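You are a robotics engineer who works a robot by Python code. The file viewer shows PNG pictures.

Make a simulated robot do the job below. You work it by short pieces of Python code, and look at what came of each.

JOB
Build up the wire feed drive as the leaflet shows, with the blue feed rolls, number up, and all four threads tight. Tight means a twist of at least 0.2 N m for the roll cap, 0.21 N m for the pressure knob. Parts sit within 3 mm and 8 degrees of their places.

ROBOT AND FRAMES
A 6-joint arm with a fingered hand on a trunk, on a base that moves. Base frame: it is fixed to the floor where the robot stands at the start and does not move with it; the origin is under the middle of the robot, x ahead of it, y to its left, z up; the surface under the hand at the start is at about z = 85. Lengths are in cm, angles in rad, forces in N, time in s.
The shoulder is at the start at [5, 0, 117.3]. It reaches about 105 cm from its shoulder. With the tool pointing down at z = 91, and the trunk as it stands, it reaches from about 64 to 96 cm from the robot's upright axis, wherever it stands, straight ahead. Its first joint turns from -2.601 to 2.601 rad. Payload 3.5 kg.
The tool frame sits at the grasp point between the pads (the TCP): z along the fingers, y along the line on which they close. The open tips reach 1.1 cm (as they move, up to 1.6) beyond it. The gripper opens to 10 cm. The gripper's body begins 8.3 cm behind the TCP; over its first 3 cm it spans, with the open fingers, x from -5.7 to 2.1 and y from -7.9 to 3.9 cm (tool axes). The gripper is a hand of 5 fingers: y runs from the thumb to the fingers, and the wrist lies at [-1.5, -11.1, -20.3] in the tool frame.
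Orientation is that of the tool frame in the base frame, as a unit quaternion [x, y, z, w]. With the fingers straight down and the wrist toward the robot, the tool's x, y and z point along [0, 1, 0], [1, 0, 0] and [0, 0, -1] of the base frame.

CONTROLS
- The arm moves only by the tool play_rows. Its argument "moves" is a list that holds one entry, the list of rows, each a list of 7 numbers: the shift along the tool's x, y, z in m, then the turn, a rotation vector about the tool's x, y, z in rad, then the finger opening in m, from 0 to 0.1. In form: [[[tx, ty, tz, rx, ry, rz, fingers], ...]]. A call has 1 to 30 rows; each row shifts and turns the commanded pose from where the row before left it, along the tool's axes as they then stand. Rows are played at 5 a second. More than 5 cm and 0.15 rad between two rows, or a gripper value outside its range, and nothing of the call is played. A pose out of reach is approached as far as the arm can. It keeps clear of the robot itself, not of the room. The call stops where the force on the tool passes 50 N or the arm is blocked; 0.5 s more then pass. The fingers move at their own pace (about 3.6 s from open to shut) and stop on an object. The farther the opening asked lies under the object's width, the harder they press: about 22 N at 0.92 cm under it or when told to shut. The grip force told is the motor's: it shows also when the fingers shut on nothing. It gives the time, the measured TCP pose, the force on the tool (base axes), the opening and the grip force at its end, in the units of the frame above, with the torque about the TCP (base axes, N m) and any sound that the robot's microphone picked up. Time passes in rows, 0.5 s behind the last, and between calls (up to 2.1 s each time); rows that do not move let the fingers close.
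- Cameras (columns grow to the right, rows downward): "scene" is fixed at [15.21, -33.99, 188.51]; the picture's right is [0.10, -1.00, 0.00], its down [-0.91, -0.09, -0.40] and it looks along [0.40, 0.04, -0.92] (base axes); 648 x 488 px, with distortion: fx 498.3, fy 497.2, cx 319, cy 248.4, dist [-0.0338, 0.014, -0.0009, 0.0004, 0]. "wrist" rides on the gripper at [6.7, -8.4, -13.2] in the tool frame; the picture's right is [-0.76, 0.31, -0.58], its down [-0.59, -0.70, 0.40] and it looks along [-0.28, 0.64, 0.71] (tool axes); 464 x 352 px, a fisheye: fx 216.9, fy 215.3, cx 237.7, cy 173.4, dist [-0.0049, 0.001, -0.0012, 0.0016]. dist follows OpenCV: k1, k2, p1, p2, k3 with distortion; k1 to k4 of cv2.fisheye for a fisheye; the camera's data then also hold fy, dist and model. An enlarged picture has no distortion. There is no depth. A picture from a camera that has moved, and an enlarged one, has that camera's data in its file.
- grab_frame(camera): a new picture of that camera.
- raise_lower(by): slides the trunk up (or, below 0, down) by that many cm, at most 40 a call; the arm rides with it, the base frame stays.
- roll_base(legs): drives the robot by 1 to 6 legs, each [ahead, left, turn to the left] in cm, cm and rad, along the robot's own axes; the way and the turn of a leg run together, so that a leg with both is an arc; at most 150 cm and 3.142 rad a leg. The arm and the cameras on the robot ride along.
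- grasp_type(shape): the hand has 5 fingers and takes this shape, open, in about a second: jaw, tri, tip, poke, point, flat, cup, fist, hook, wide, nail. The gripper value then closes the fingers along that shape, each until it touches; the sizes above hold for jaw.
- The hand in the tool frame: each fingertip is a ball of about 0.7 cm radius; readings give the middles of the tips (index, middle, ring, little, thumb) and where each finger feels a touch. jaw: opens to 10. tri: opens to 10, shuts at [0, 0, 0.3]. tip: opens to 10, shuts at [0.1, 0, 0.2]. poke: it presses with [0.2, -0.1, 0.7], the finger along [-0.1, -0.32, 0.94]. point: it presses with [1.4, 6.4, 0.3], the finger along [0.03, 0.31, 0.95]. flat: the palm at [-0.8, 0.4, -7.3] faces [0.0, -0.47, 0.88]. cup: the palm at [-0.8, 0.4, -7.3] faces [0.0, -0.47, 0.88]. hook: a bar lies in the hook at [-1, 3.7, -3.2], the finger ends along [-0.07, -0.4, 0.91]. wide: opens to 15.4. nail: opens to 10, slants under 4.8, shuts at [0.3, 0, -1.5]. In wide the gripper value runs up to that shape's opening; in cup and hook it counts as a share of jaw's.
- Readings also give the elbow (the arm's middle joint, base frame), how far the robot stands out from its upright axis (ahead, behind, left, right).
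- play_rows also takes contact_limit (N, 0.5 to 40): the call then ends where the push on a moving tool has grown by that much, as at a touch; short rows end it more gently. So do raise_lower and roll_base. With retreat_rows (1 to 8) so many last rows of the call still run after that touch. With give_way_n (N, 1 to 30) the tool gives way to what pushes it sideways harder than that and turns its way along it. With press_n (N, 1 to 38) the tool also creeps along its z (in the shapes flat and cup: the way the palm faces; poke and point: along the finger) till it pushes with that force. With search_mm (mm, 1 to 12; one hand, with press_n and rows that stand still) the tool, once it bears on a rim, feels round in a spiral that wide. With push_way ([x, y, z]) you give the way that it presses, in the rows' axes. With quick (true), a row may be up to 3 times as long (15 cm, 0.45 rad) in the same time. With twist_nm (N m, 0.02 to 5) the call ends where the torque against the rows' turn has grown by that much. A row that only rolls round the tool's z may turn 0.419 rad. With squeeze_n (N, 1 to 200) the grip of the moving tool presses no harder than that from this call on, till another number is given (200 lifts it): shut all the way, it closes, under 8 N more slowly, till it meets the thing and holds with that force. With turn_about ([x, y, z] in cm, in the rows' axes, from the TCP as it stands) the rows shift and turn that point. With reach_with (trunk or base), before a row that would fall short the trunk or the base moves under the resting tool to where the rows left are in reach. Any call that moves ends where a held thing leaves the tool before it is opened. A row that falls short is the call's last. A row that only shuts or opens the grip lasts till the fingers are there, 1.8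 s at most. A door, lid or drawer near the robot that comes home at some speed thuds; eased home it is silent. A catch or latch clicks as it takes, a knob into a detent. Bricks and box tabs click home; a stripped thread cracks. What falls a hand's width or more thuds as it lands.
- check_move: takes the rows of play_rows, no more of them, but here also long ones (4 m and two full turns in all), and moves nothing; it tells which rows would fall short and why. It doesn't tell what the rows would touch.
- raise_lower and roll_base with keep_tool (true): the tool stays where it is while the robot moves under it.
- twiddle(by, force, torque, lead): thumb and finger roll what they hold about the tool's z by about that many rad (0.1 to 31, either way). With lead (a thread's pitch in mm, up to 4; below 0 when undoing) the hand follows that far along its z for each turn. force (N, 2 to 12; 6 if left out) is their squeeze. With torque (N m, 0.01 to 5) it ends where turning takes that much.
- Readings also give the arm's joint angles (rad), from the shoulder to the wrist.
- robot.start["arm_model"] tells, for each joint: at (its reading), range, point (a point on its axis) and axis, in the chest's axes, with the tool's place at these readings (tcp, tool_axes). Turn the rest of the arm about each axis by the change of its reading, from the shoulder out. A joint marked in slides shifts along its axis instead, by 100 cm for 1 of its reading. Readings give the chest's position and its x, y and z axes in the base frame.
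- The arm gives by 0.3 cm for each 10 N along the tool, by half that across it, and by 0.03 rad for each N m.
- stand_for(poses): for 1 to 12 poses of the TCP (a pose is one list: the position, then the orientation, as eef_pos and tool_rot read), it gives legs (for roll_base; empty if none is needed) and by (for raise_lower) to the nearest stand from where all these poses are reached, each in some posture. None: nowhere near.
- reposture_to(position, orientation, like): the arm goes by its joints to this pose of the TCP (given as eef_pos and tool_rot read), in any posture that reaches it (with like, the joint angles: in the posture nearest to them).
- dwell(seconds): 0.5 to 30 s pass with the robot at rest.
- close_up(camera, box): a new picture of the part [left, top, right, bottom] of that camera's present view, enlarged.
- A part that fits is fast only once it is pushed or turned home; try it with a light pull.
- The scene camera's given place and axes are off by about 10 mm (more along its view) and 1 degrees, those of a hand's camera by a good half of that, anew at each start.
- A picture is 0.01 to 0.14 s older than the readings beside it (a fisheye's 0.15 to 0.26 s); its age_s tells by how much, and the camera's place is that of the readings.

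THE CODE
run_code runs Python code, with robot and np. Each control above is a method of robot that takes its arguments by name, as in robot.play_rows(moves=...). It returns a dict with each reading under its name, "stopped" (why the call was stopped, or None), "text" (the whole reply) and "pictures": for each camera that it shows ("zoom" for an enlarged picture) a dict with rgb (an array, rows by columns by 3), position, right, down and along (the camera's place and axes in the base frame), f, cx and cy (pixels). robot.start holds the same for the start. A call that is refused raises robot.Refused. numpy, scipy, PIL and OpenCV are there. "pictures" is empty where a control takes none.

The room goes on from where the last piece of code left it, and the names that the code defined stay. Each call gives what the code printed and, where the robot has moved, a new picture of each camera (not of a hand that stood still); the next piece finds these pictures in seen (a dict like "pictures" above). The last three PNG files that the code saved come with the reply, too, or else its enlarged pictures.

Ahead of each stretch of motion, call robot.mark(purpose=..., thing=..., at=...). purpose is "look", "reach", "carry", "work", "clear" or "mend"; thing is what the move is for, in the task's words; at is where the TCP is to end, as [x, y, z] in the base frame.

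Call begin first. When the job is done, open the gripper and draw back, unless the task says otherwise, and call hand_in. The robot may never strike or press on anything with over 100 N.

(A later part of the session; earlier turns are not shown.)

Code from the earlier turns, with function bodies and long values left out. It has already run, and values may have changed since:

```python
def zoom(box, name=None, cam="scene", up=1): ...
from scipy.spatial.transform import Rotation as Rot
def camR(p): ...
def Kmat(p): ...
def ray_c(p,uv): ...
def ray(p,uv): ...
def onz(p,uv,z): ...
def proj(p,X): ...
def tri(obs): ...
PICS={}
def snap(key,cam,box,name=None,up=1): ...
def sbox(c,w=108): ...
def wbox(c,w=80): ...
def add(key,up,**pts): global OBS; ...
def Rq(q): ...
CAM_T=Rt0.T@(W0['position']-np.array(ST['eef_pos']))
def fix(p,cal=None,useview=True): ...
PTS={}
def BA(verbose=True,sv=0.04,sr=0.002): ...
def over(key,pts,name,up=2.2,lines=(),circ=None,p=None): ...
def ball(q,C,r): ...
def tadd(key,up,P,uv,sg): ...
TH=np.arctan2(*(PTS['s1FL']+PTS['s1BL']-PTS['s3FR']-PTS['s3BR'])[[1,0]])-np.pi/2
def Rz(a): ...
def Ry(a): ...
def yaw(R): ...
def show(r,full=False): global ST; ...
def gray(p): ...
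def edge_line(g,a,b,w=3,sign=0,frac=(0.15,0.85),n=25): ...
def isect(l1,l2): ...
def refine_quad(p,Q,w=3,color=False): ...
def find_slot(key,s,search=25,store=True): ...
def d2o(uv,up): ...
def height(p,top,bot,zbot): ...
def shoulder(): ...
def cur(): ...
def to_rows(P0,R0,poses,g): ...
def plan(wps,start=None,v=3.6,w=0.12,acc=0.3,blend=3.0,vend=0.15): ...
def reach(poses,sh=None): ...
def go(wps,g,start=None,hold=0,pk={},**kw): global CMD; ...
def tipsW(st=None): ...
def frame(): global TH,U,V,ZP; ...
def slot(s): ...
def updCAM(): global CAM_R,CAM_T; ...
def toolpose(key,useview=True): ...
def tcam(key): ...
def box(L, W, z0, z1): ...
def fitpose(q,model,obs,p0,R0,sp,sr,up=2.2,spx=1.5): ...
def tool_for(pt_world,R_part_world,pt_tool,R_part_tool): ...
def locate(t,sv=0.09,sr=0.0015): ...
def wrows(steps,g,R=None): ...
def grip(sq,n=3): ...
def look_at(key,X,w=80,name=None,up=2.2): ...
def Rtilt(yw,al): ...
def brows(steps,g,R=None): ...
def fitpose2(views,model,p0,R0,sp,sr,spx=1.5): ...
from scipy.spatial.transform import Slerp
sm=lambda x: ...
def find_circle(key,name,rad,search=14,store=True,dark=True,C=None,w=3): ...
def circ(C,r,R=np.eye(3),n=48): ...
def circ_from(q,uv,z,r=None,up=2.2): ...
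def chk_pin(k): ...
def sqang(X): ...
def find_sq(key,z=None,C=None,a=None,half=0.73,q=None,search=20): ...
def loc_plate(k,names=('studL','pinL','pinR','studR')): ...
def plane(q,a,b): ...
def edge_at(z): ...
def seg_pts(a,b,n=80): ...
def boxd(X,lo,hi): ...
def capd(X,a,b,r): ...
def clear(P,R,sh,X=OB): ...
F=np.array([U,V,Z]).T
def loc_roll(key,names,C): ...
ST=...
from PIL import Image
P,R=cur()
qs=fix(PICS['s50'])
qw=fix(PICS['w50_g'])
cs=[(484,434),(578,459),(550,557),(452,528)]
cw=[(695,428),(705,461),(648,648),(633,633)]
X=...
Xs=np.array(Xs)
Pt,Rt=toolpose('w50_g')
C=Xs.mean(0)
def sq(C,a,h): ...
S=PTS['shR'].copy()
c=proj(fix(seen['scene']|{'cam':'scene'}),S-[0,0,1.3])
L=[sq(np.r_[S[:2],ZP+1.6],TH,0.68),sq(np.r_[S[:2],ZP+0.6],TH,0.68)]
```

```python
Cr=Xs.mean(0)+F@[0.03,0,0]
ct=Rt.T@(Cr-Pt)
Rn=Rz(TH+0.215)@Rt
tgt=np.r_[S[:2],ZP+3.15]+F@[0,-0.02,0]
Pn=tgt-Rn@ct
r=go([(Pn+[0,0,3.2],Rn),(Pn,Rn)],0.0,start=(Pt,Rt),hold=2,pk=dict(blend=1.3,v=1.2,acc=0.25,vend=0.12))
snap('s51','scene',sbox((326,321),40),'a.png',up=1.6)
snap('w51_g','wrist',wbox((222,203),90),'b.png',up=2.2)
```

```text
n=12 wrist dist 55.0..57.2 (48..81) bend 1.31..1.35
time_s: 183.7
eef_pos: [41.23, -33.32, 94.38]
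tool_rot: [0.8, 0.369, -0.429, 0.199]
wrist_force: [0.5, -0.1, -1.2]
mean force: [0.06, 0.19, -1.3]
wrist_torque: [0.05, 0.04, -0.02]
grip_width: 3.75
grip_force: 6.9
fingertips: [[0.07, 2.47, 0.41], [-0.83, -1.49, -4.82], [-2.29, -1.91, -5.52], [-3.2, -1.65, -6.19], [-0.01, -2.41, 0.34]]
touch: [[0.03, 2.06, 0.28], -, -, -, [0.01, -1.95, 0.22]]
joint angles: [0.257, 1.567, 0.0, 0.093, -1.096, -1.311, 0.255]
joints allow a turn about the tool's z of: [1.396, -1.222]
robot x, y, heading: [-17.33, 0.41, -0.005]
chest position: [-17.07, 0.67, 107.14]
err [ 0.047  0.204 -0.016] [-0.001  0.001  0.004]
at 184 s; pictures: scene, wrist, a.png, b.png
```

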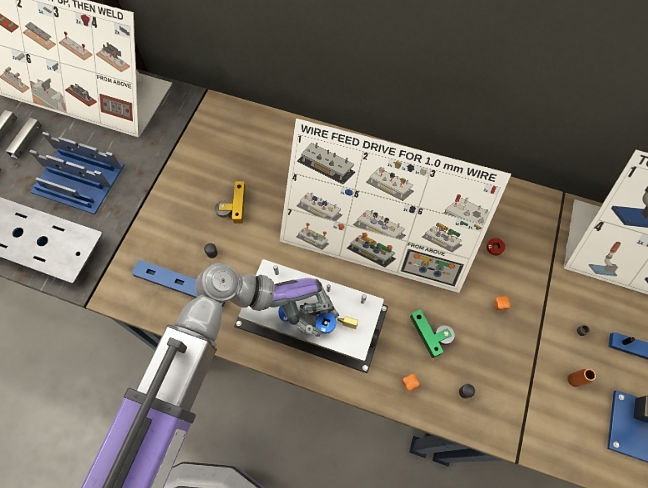

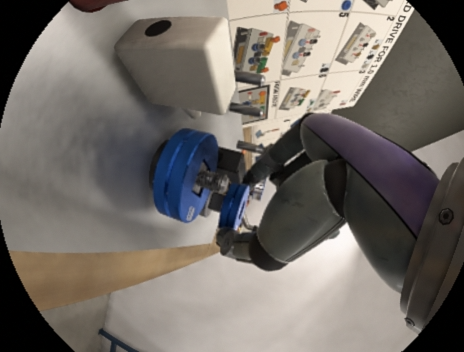

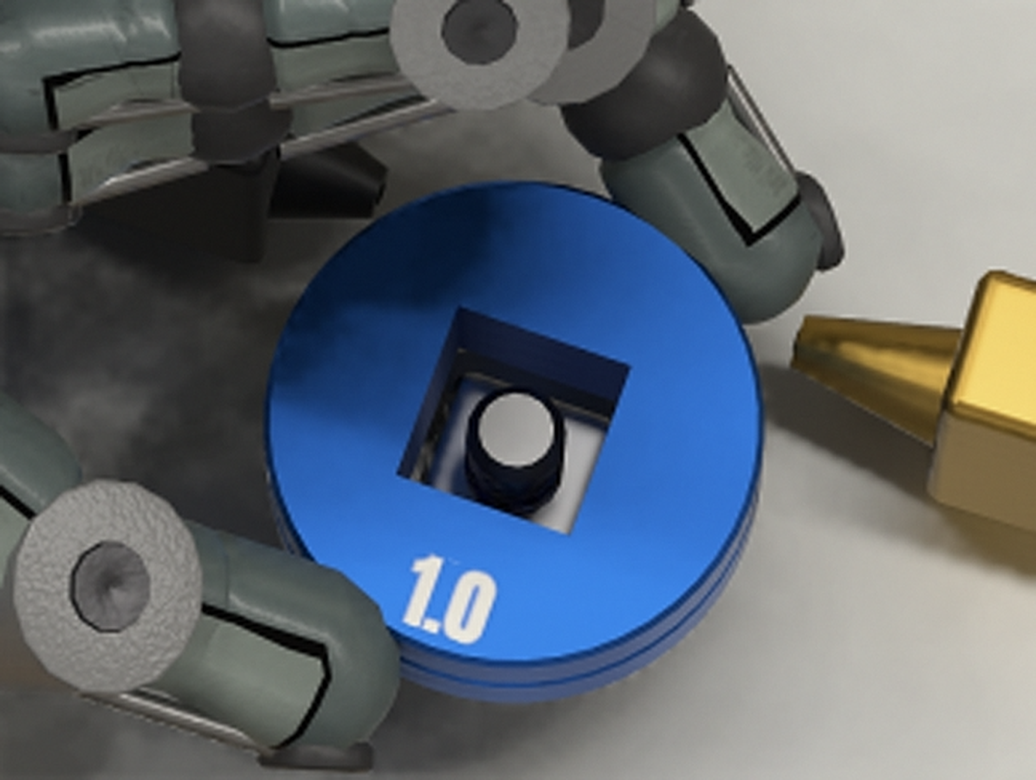

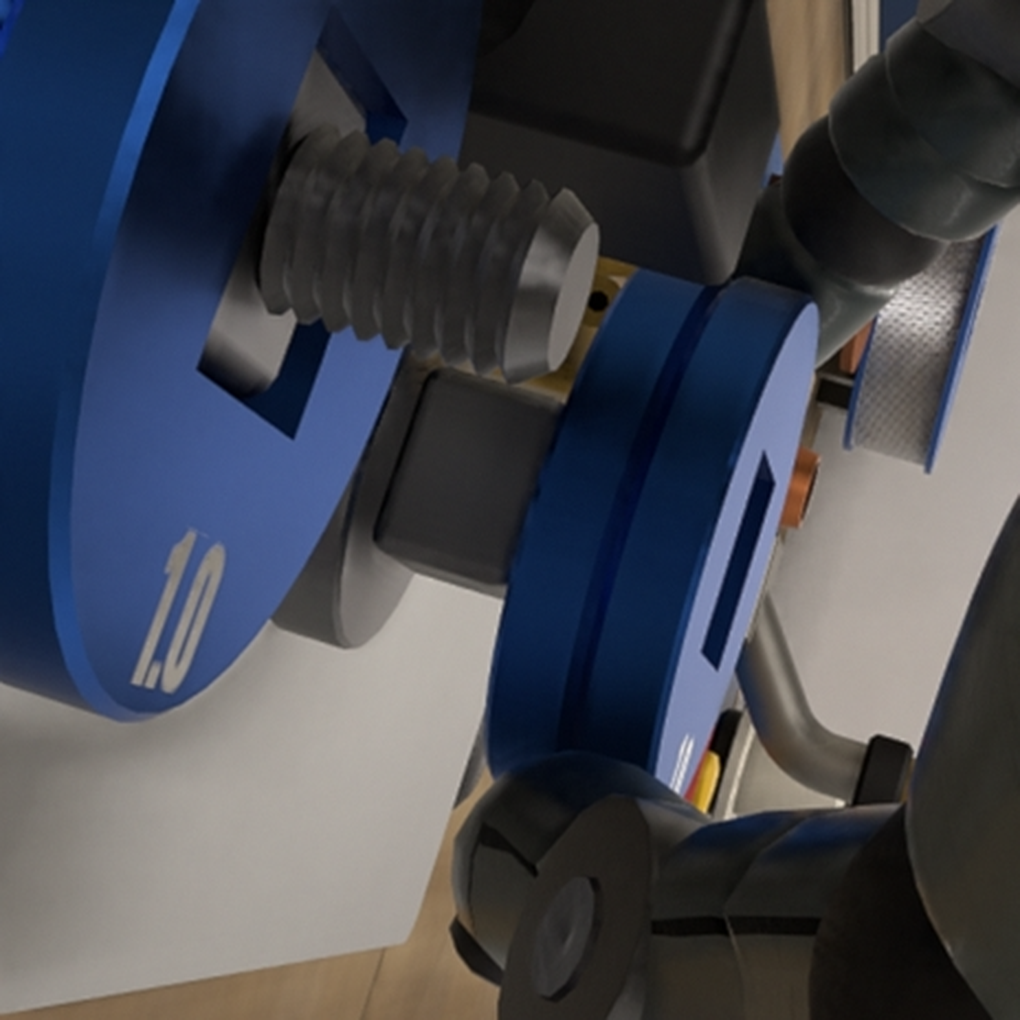

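```python
qs=fix(PICS['s51'])
zt=cur()[0][2]+0.27
X=onz(qs,d2o([[459,307],[631,365],[570,535],[397,473]],1.6),zt); T_=onz(qs,d2o([[517,429]],1.6),S[2])
e=F.T@(T_-X.mean(0)); print(e,sqang(X))
dz=zt-(ZP+1.8)
print(dz)
if np.abs(e[:2]).max()<0.15:
    steps=[[e[0],e[1],-0.1],[0,0,-0.15],[0,0,-0.15]]+[[0,0,-0.2]]*3+[[0,0,-0.15],[0,0,-0.1],[0,0,-0.1],[0,0,-0.05]]
    r=show(robot.play_rows(moves=[wrows(steps,0.0)],contact_limit=3.0))
    snap('s52','scene',sbox((326,321),40),'a.png',up=1.6)
    snap('w52_g','wrist',wbox((222,203),90),'b.png',up=2.2)
```

```text
[ 0.004 -0.027 -0.257] (np.float64(-0.2668530316358434), array([1.45 , 1.474, 1.46 , 1.448]))
1.3318832682196984
time_s: 186.1
eef_pos: [41.38, -33.28, 92.95]
tool_rot: [0.8, 0.369, -0.429, 0.199]
wrist_force: [-1.4, 0.2, 0.8]
wrist_torque: [0.02, 0.0, -0.02]
grip_width: 3.48
grip_force: 7.1
fingertips: [[0.06, 2.64, 0.37], [-0.83, -1.49, -4.82], [-2.29, -1.91, -5.52], [-3.2, -1.65, -6.19], [-0.01, -2.41, 0.34]]
touch: [[0.01, 2.09, 0.42], -, -, -, [-0.06, -1.94, 0.17]]
joint angles: [0.257, 1.543, 0.0, 0.094, -1.101, -1.3, 0.278]
joints allow a turn about the tool's z of: [1.396, -1.222]
robot x, y, heading: [-17.33, 0.41, -0.005]
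chest position: [-17.09, 0.68, 107.14]
at 186 s; pictures: scene, wrist, a.png, b.png
```

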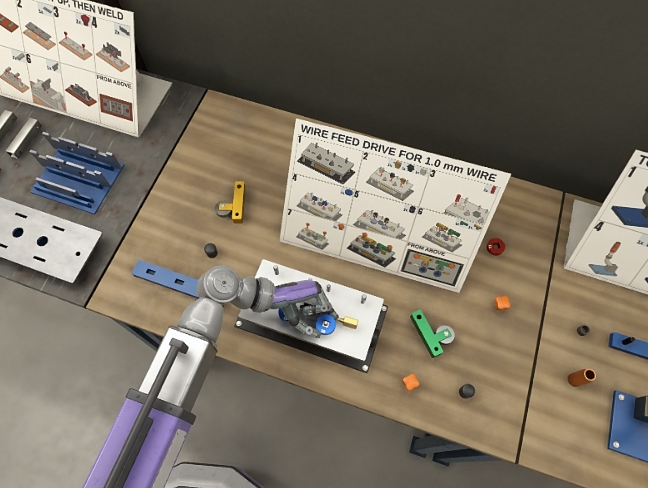

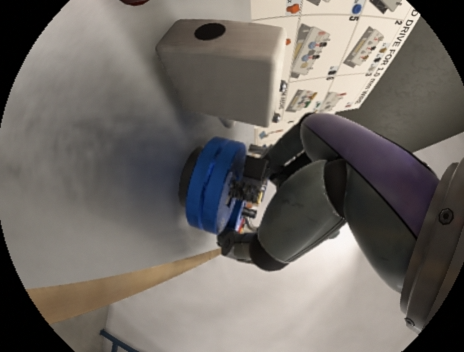

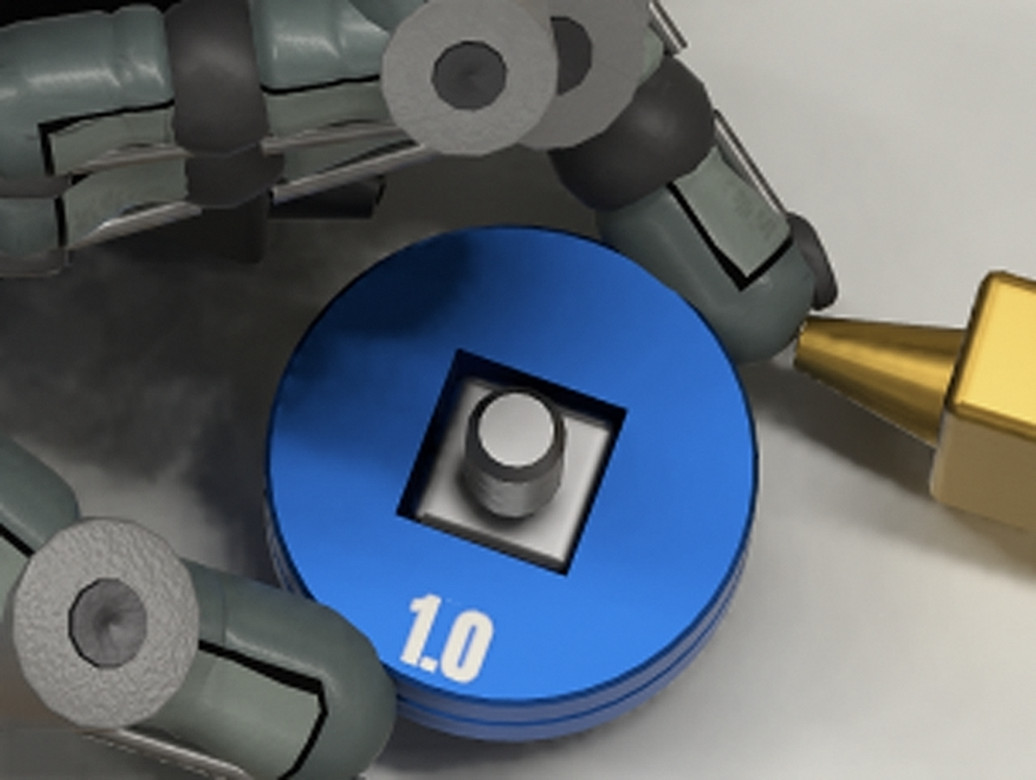

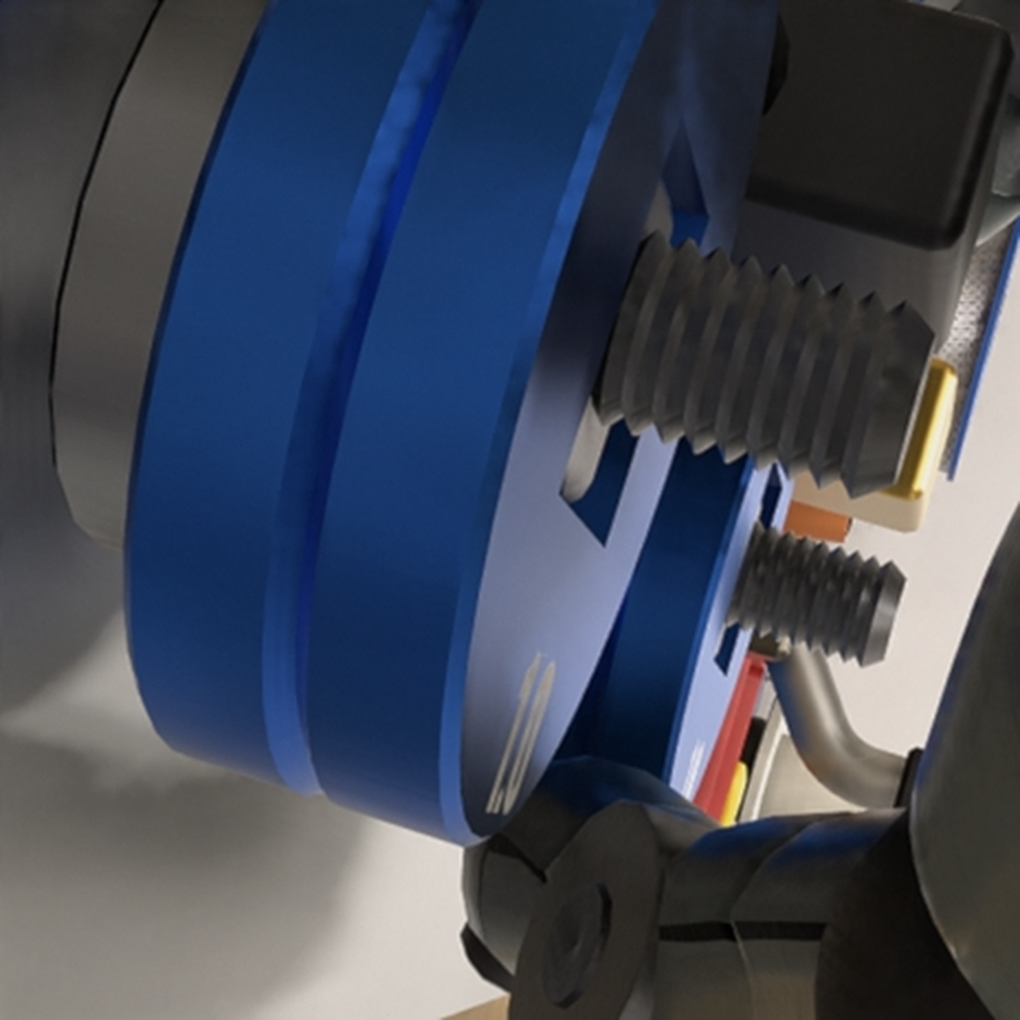

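```python
snap('s52_cap1','scene',sbox((211,251),30),'a.png',up=1.6)
p=PICS['w37_cap']; Image.fromarray(p['rgb']).resize((1020,1020),Image.LANCZOS).save('b.png'); print(F.T@fix(p)['position'])
p=PICS['w5_cap']; Image.fromarray(p['rgb']).resize((int(p['rgb'].shape[1]*2.2),int(p['rgb'].shape[0]*2.2)),Image.LANCZOS).save('c.png'); print(F.T@fix(p)['position'])
print([k for k in PICS if 'cap' in k or 'knob' in k])
```

```text
[ 55.847  20.144 110.791]
[ 40.625  11.032 109.454]
['s_cap1', 's_knob1', 's_knob2', 'w0_cap', 's_cap2', 'w5_cap', 'w32_cap', 'w32_knob', 'w37_cap', 's52_cap1']
at 186 s; pictures: a.png, b.png, c.png
```

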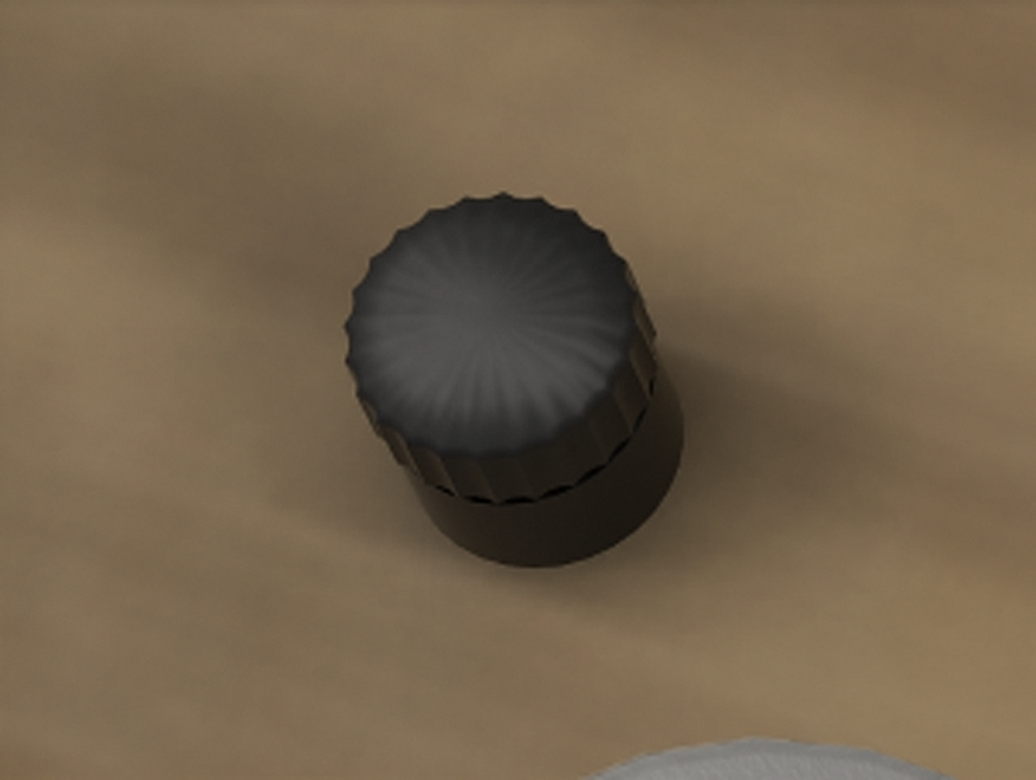

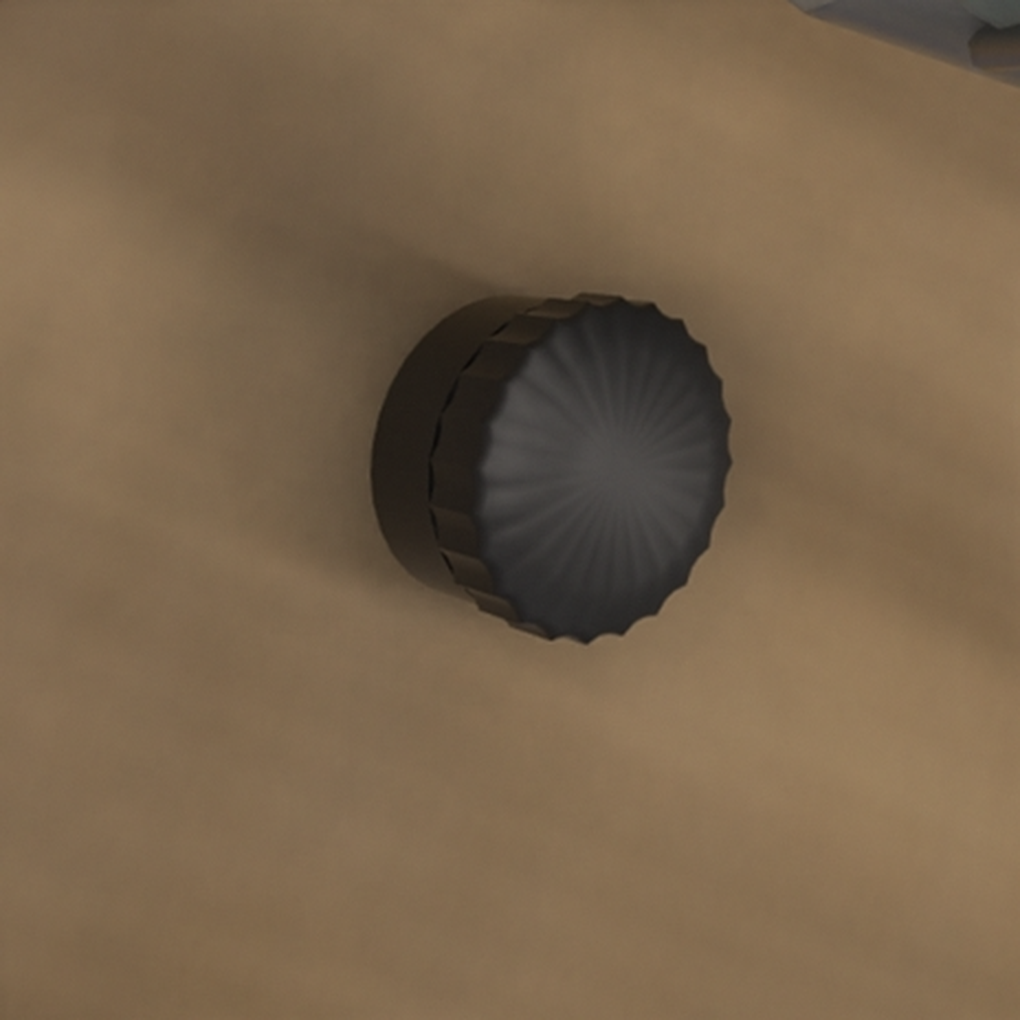

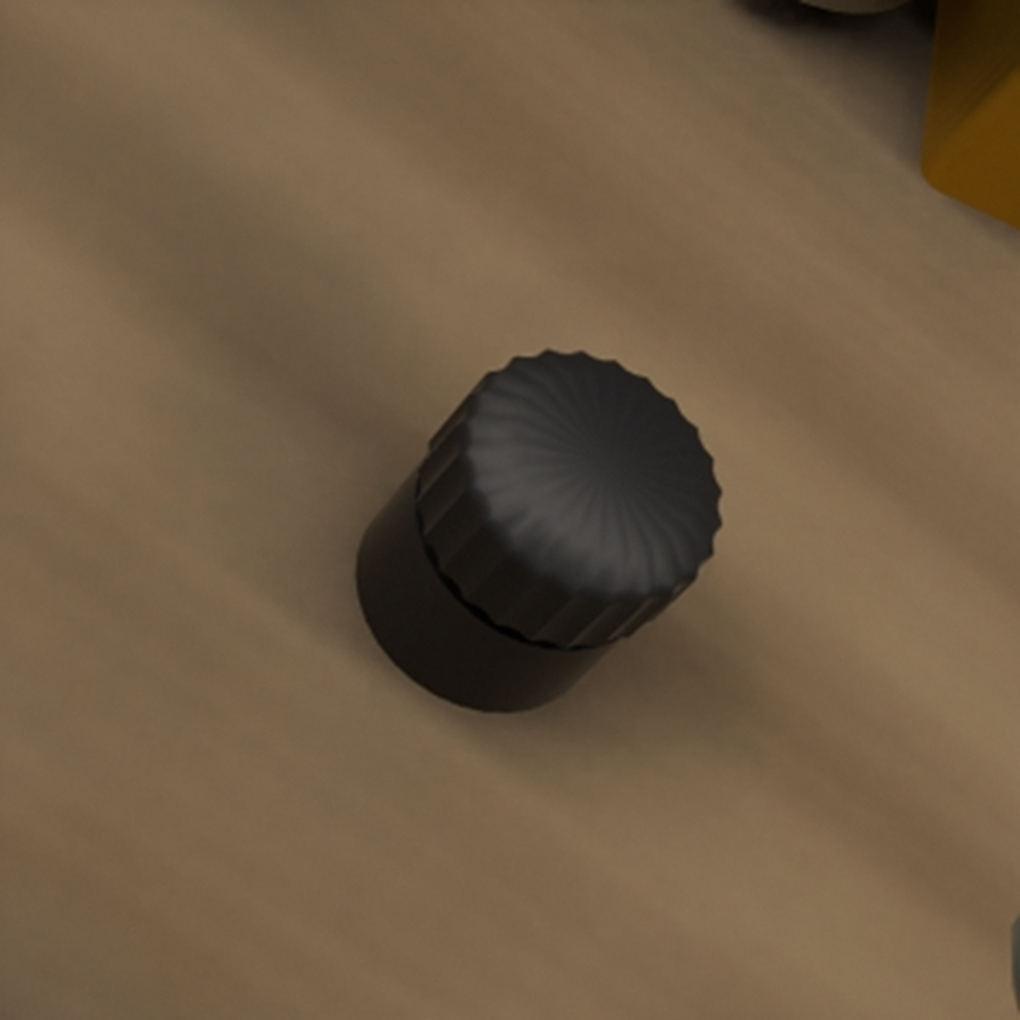

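```python
q0,q1,q2=fix(PICS['s52_cap1']),fix(PICS['w37_cap']),fix(PICS['w5_cap'])
X,res=tri([(q0,d2o([[490,316]],1.6)),(q1,d2o([[614,468]],2.2)),(q2,d2o([[603,461]],2.2))]); print(F.T@X,res)
b0=circ_from(q0,[[430,517],[470,553],[535,567],[600,553],[655,510],[683,440]],85.0,up=1.6)
b1=circ_from(q1,[[490,297],[430,333],[388,400],[372,470],[385,540],[420,580]],85.0)
b2=circ_from(q2,[[365,535],[357,580],[380,645],[430,693],[500,712],[555,697]],85.0)
print(F.T@b0,F.T@b1,F.T@b2)
PTS['cap1']=X
CAPM=lambda B,R=np.eye(3):[circ(B,1.3,R),circ(B+R[:,2]*1.4,1.34,R),circ(B+R[:,2]*2.4,1.25,R)]
B=np.r_[X[:2],85.0]
over('w5_cap',[X],'c.png',lines=CAPM(B))
```

```text
[57.764  8.754 87.85 ] [0.014 0.013 0.015]
free radius 1.269 res [-0.004  0.008 -0.006  0.     0.001  0.   ]
free radius 1.284 res [ 0.006 -0.003 -0.014  0.008  0.014 -0.011]
free radius 1.249 res [ 0.003 -0.002 -0.005  0.007 -0.002 -0.001]
[57.743  8.762 85.   ] [57.765  8.711 85.   ] [57.713  8.74  85.   ]
at 186 s; pictures: c.png
```

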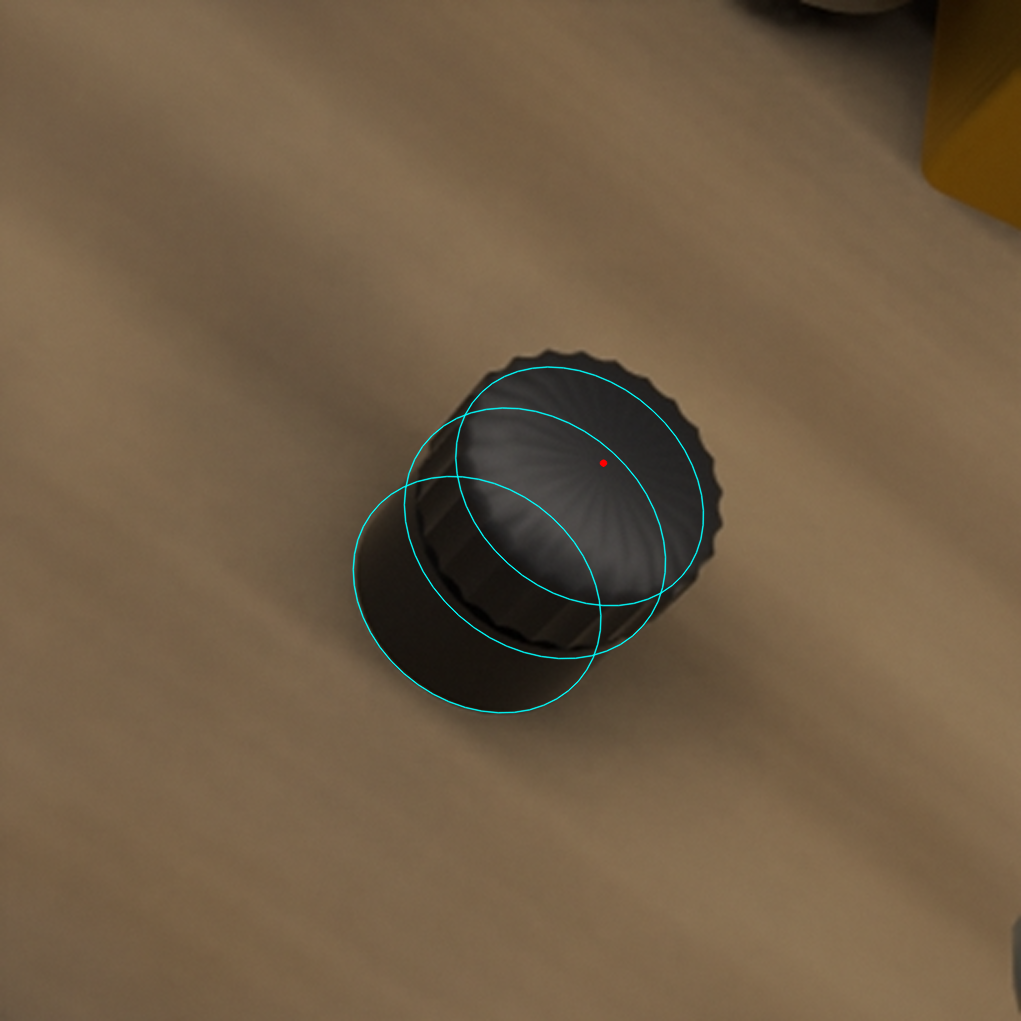

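```python
P,R=cur()
Rc=Ry(TH)
Gc=np.r_[PTS['cap1'][:2],87.3]-Rc@np.array([0.05,0,0])
wps=[(P+F@[0,0.35,4.0],R),(F@[51,-15,100.5],Slerp([0,1],Rot.from_matrix([R,Rc]))(0.2).as_matrix()),(np.r_[Gc[:2],98.5]+F@[0,-1,0],Rc),(Gc+[0,0,3.0],Rc)]
pk=dict(blend=[2,4,5],v=3.0,acc=0.2,vend=0.1)
ps=plan(wps,**pk); print(reach(ps))
print({k:round(min(float(clear(p,r_,shoulder())[k]) for p,r_ in ps),1) for k in('boom','wrist','flange','hand','cam')})
print(np.array([F.T@p for p,_ in ps]).round(1))
robot.mark(purpose='clear',thing='second blue feed roll',at=[float(x) for x in wps[0][0]])
r=show(robot.play_rows(moves=[[[0,0,0,0,0,0,0.045]]]))
if ST['grip_force']<2:
    robot.mark(purpose='reach',thing='first roll cap',at=[float(x) for x in Gc])
    r=go(wps,4.5,start=(P,R),hold=1,pk=pk)
    look_at('w53_cap',PTS['cap1']-[0,0,1],70,'b.png')
    snap('s53','scene',sbox((310,316),110),'a.png',up=1.6)
```

```text
n=20 wrist dist 57.3..59.9 (48..81) bend 0.99..1.36
{'boom': 33.8, 'wrist': 22.5, 'flange': 16.9, 'hand': 8.6, 'cam': 18.0}
[[ 48.6 -21.5  93.5]
 [ 48.6 -21.4  94.6]
 [ 48.6 -21.   96.2]
 [ 49.1 -19.7  97.8]
 [ 50.  -17.4  99.1]
 [ 51.  -14.9 100. ]
 [ 51.8 -12.2 100.2]
 [ 52.7  -9.5 100. ]
 [ 53.5  -6.7  99.8]
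 [ 54.3  -4.   99.5]
 [ 55.1  -1.3  99.3]
 [ 55.9   1.5  99. ]
 [ 56.7   4.2  98.7]
 [ 57.4   6.4  97.6]
 [ 57.7   7.7  95.8]
 [ 57.8   8.2  94. ]
 [ 57.8   8.4  92.5]
 [ 57.8   8.6  91.4]
 [ 57.8   8.7  90.7]
 [ 57.8   8.7  90.3]]
time_s: 187.7
eef_pos: [41.42, -33.46, 92.82]
tool_rot: [0.801, 0.37, -0.428, 0.198]
wrist_force: [-0.1, -0.4, 0.4]
mean force: [0.02, 0.57, 0.41]
wrist_torque: [-0.04, -0.02, -0.01]
grip_width: 5.12
grip_force: 0.1
fingertips: [[-0.06, 3.22, 0.38], [-0.83, -1.49, -4.82], [-2.29, -1.92, -5.4], [-3.2, -1.65, -6.19], [-0.16, -3.03, 0.28]]
joint angles: [0.257, 1.541, 0.0, 0.094, -1.103, -1.299, 0.278]
joints allow a turn about the tool's z of: [1.396, -1.222]
robot x, y, heading: [-17.33, 0.41, -0.005]
chest position: [-17.07, 0.67, 107.14]
n=21 wrist dist 57.2..59.9 (48..81) bend 0.99..1.36
time_s: 192.2
eef_pos: [58.07, -6.63, 90.56]
tool_rot: [0.795, 0.607, -0.001, 0.001]
wrist_force: [0.4, 0.0, -0.3]
wrist_torque: [0.0, 0.03, 0.0]
grip_width: 5.02
grip_force: 0.0
fingertips: [[0.05, 2.97, 0.39], [-0.89, -1.15, -3.36], [-2.38, -1.68, -4.19], [-3.31, -1.62, -4.87], [0.05, -3.0, 0.27]]
joint angles: [0.096, 1.634, 0.0, 0.115, -0.122, -0.997, 0.201]
joints allow a turn about the tool's z of: [1.92, -1.396]
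robot x, y, heading: [-17.33, 0.41, -0.005]
chest position: [-17.06, 0.7, 107.14]
err [ 0.012 -0.173  0.26 ] [-0.003  0.    -0.006]
at 192 s; pictures: scene, wrist, b.png, a.png
```

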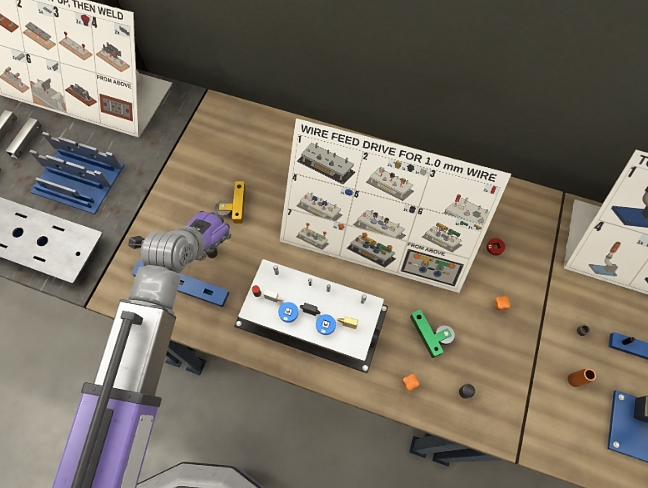

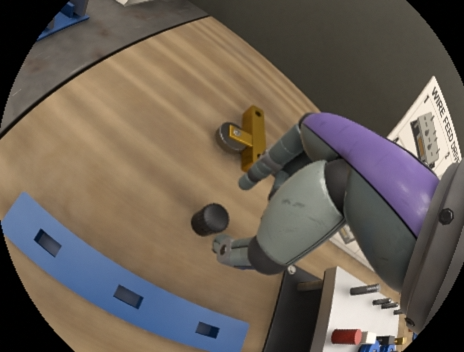

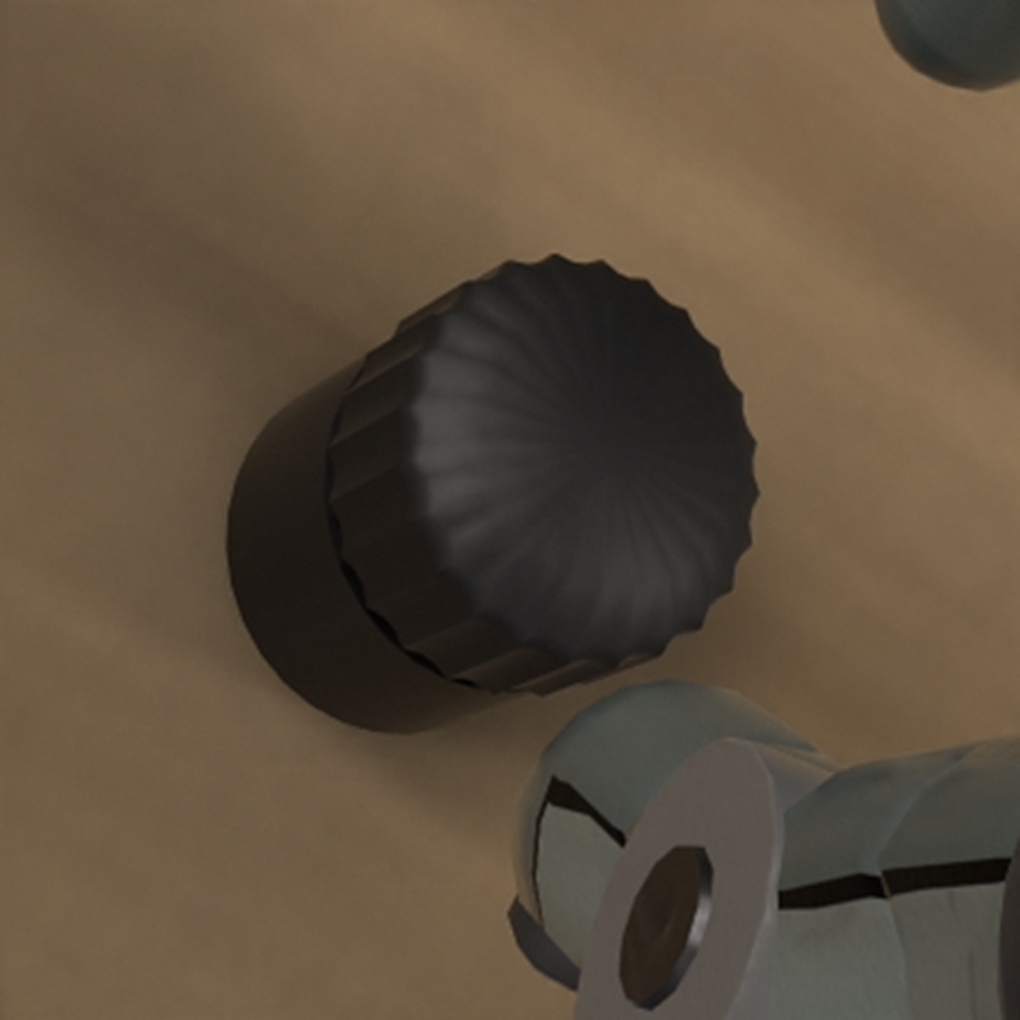

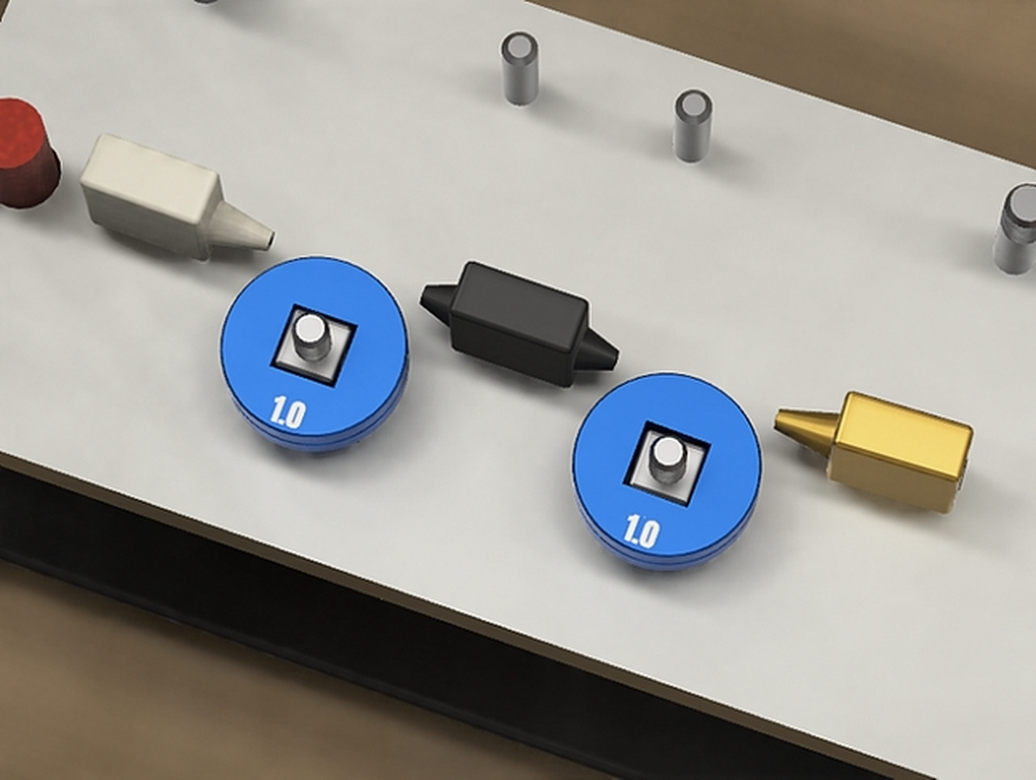

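```python
q=fix(PICS['w53_cap']); Pt,Rt=toolpose('w53_cap')
b=circ_from(q,[[245,460],[227,540],[240,610],[280,675],[340,720],[400,734],[440,728]],85.0,r=1.26)
a=onz(q,d2o([[620,455]],2.2),87.85)
print(F.T@b,F.T@a,F.T@Pt)
c=(a+b)/2
G=np.r_[c[:2],87.3]-Rc@np.array([0.07,0,0])
r=go([(G,Rc)],lambda n:np.linspace(4.2,3.3,n),start=(Pt,Rt),pk=dict(v=1.0,acc=0.3,vend=0.2))
r=grip(7,3)
snap('w54_g','wrist',wbox((225,207),80),'b.png',up=2.2)
```

```text
free radius 1.264 res [-0.     0.004  0.001 -0.006 -0.     0.005 -0.   ]
[57.679  8.823 85.   ] [57.678  8.7   87.85 ] [57.836  8.548 90.457]
n=7 wrist dist 59.2..59.4 (48..81) bend 0.94..0.99
time_s: 194.0
eef_pos: [57.95, -6.46, 87.01]
tool_rot: [0.792, 0.611, 0.005, -0.001]
wrist_force: [-0.2, 0.1, -0.4]
wrist_torque: [0.0, -0.01, -0.02]
grip_width: 3.0
grip_force: 0.0
fingertips: [[0.03, 2.36, 0.4], [-0.88, -1.21, -3.15], [-2.23, -1.7, -4.16], [-3.39, -1.66, -4.78], [-0.04, -2.41, 0.34]]
joint angles: [0.098, 1.576, 0.0, 0.112, -0.11, -0.934, 0.195]
joints allow a turn about the tool's z of: [2.094, -2.269]
robot x, y, heading: [-17.33, 0.41, -0.005]
chest position: [-17.06, 0.7, 107.14]
err [-0.022 -0.013 -0.29 ] [ 0.008 -0.007  0.004]
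time_s: 195.8
eef_pos: [57.94, -6.47, 87.0]
tool_rot: [0.792, 0.611, 0.005, -0.001]
wrist_force: [0.1, -0.8, -0.5]
mean force: [-0.17, -0.14, 0.15]
wrist_torque: [0.01, 0.03, 0.04]
grip_width: 2.66
grip_force: 6.7
fingertips: [[0.08, 1.77, 0.37], [-0.78, -1.69, -4.47], [-2.3, -2.01, -5.18], [-3.21, -1.78, -6.02], [0.0, -1.86, 0.17]]
touch: [[0.04, 1.17, 0.32], -, -, -, [0.1, -1.44, 0.29]]
joint angles: [0.099, 1.576, 0.0, 0.112, -0.11, -0.934, 0.195]
joints allow a turn about the tool's z of: [2.094, -2.269]
robot x, y, heading: [-17.33, 0.41, -0.005]
chest position: [-17.06, 0.7, 107.14]
at 196 s; pictures: scene, wrist, b.png
```

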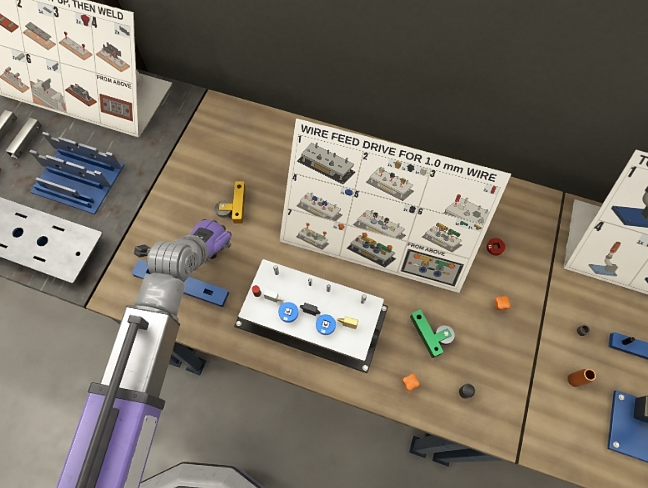

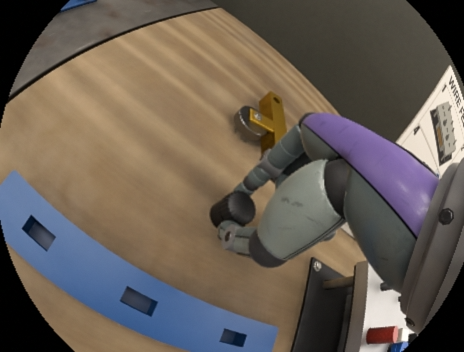

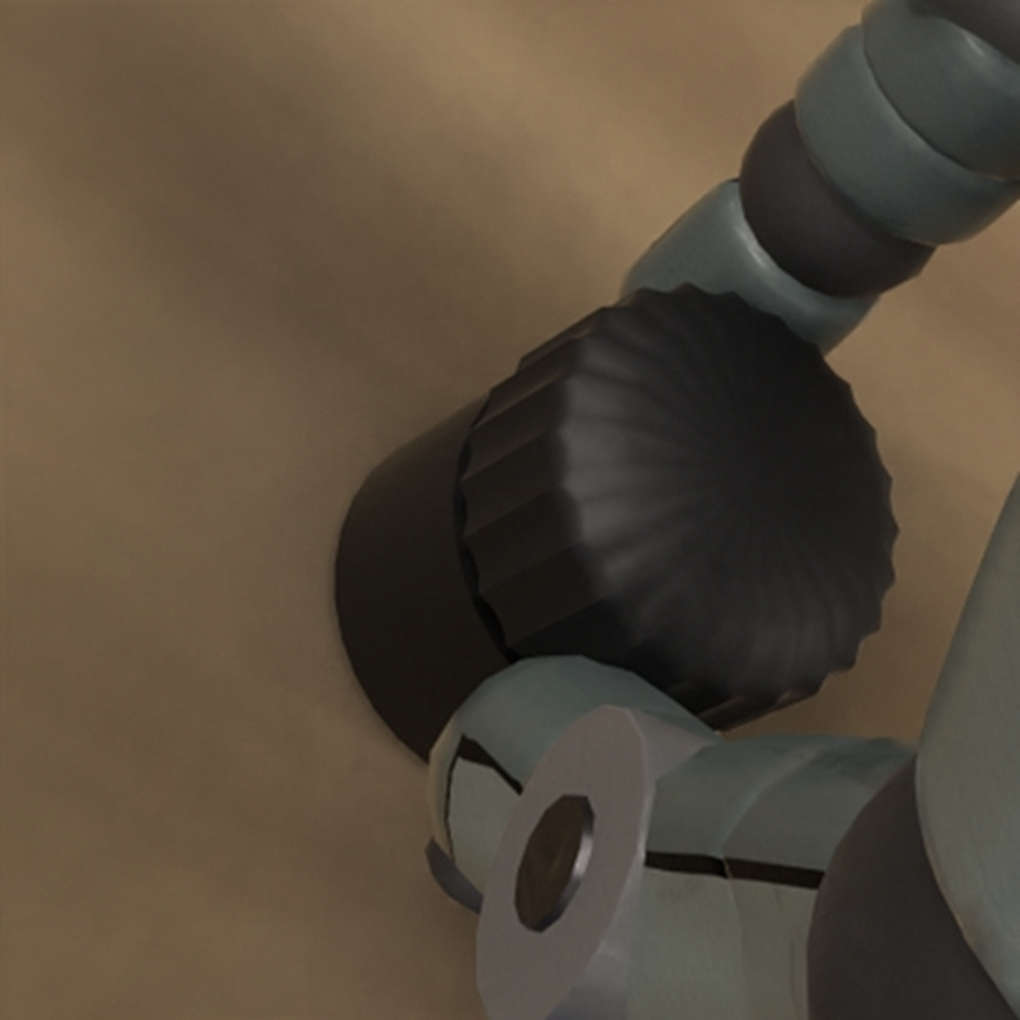

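```python
P,R=cur()
SLs=PTS['shL']
H=SLs+[0,0,3.7]-Rc@np.array([0.05,-0.1,0])
robot.mark(purpose='carry',thing='first roll cap',at=[float(x) for x in SLs+[0,0,1.8]])
r=go([(P+[0,0,11.5],Rc),(H+[0,0,2.8],Rc),(H,Rc)],0.0,hold=2,pk=dict(blend=[7,2.5],v=3.0,acc=0.2,vend=0.1))
snap('w55_g','wrist',wbox((225,207),80),'b.png',up=2.2)
look_at('w55_sh',SLs-[0,0,1],90,'c.png')
```

```text
n=19 wrist dist 52.2..59.3 (48..81) bend 0.94..1.20
time_s: 199.9
eef_pos: [43.49, -25.81, 98.36]
tool_rot: [0.792, 0.611, -0.002, 0.0]
wrist_force: [0.1, -0.6, -0.4]
mean force: [-0.55, -0.11, -0.16]
wrist_torque: [-0.02, 0.03, -0.03]
grip_width: 2.59
grip_force: 6.8
fingertips: [[0.08, 1.77, 0.37], [-0.79, -1.47, -4.8], [-2.31, -1.96, -5.52], [-3.22, -1.71, -6.3], [0.05, -1.91, 0.29]]
touch: [[0.09, 1.13, 0.24], -, -, -, [0.08, -1.41, 0.33]]
joint angles: [0.511, 1.796, 0.0, 0.045, 0.162, -1.171, -0.272]
joints allow a turn about the tool's z of: [2.094, -0.873]
robot x, y, heading: [-17.33, 0.41, -0.005]
chest position: [-17.09, 0.65, 107.14]
err [0.103 0.041 0.266] [-0.002  0.003  0.004]
at 200 s; pictures: scene, wrist, b.png, c.png
```

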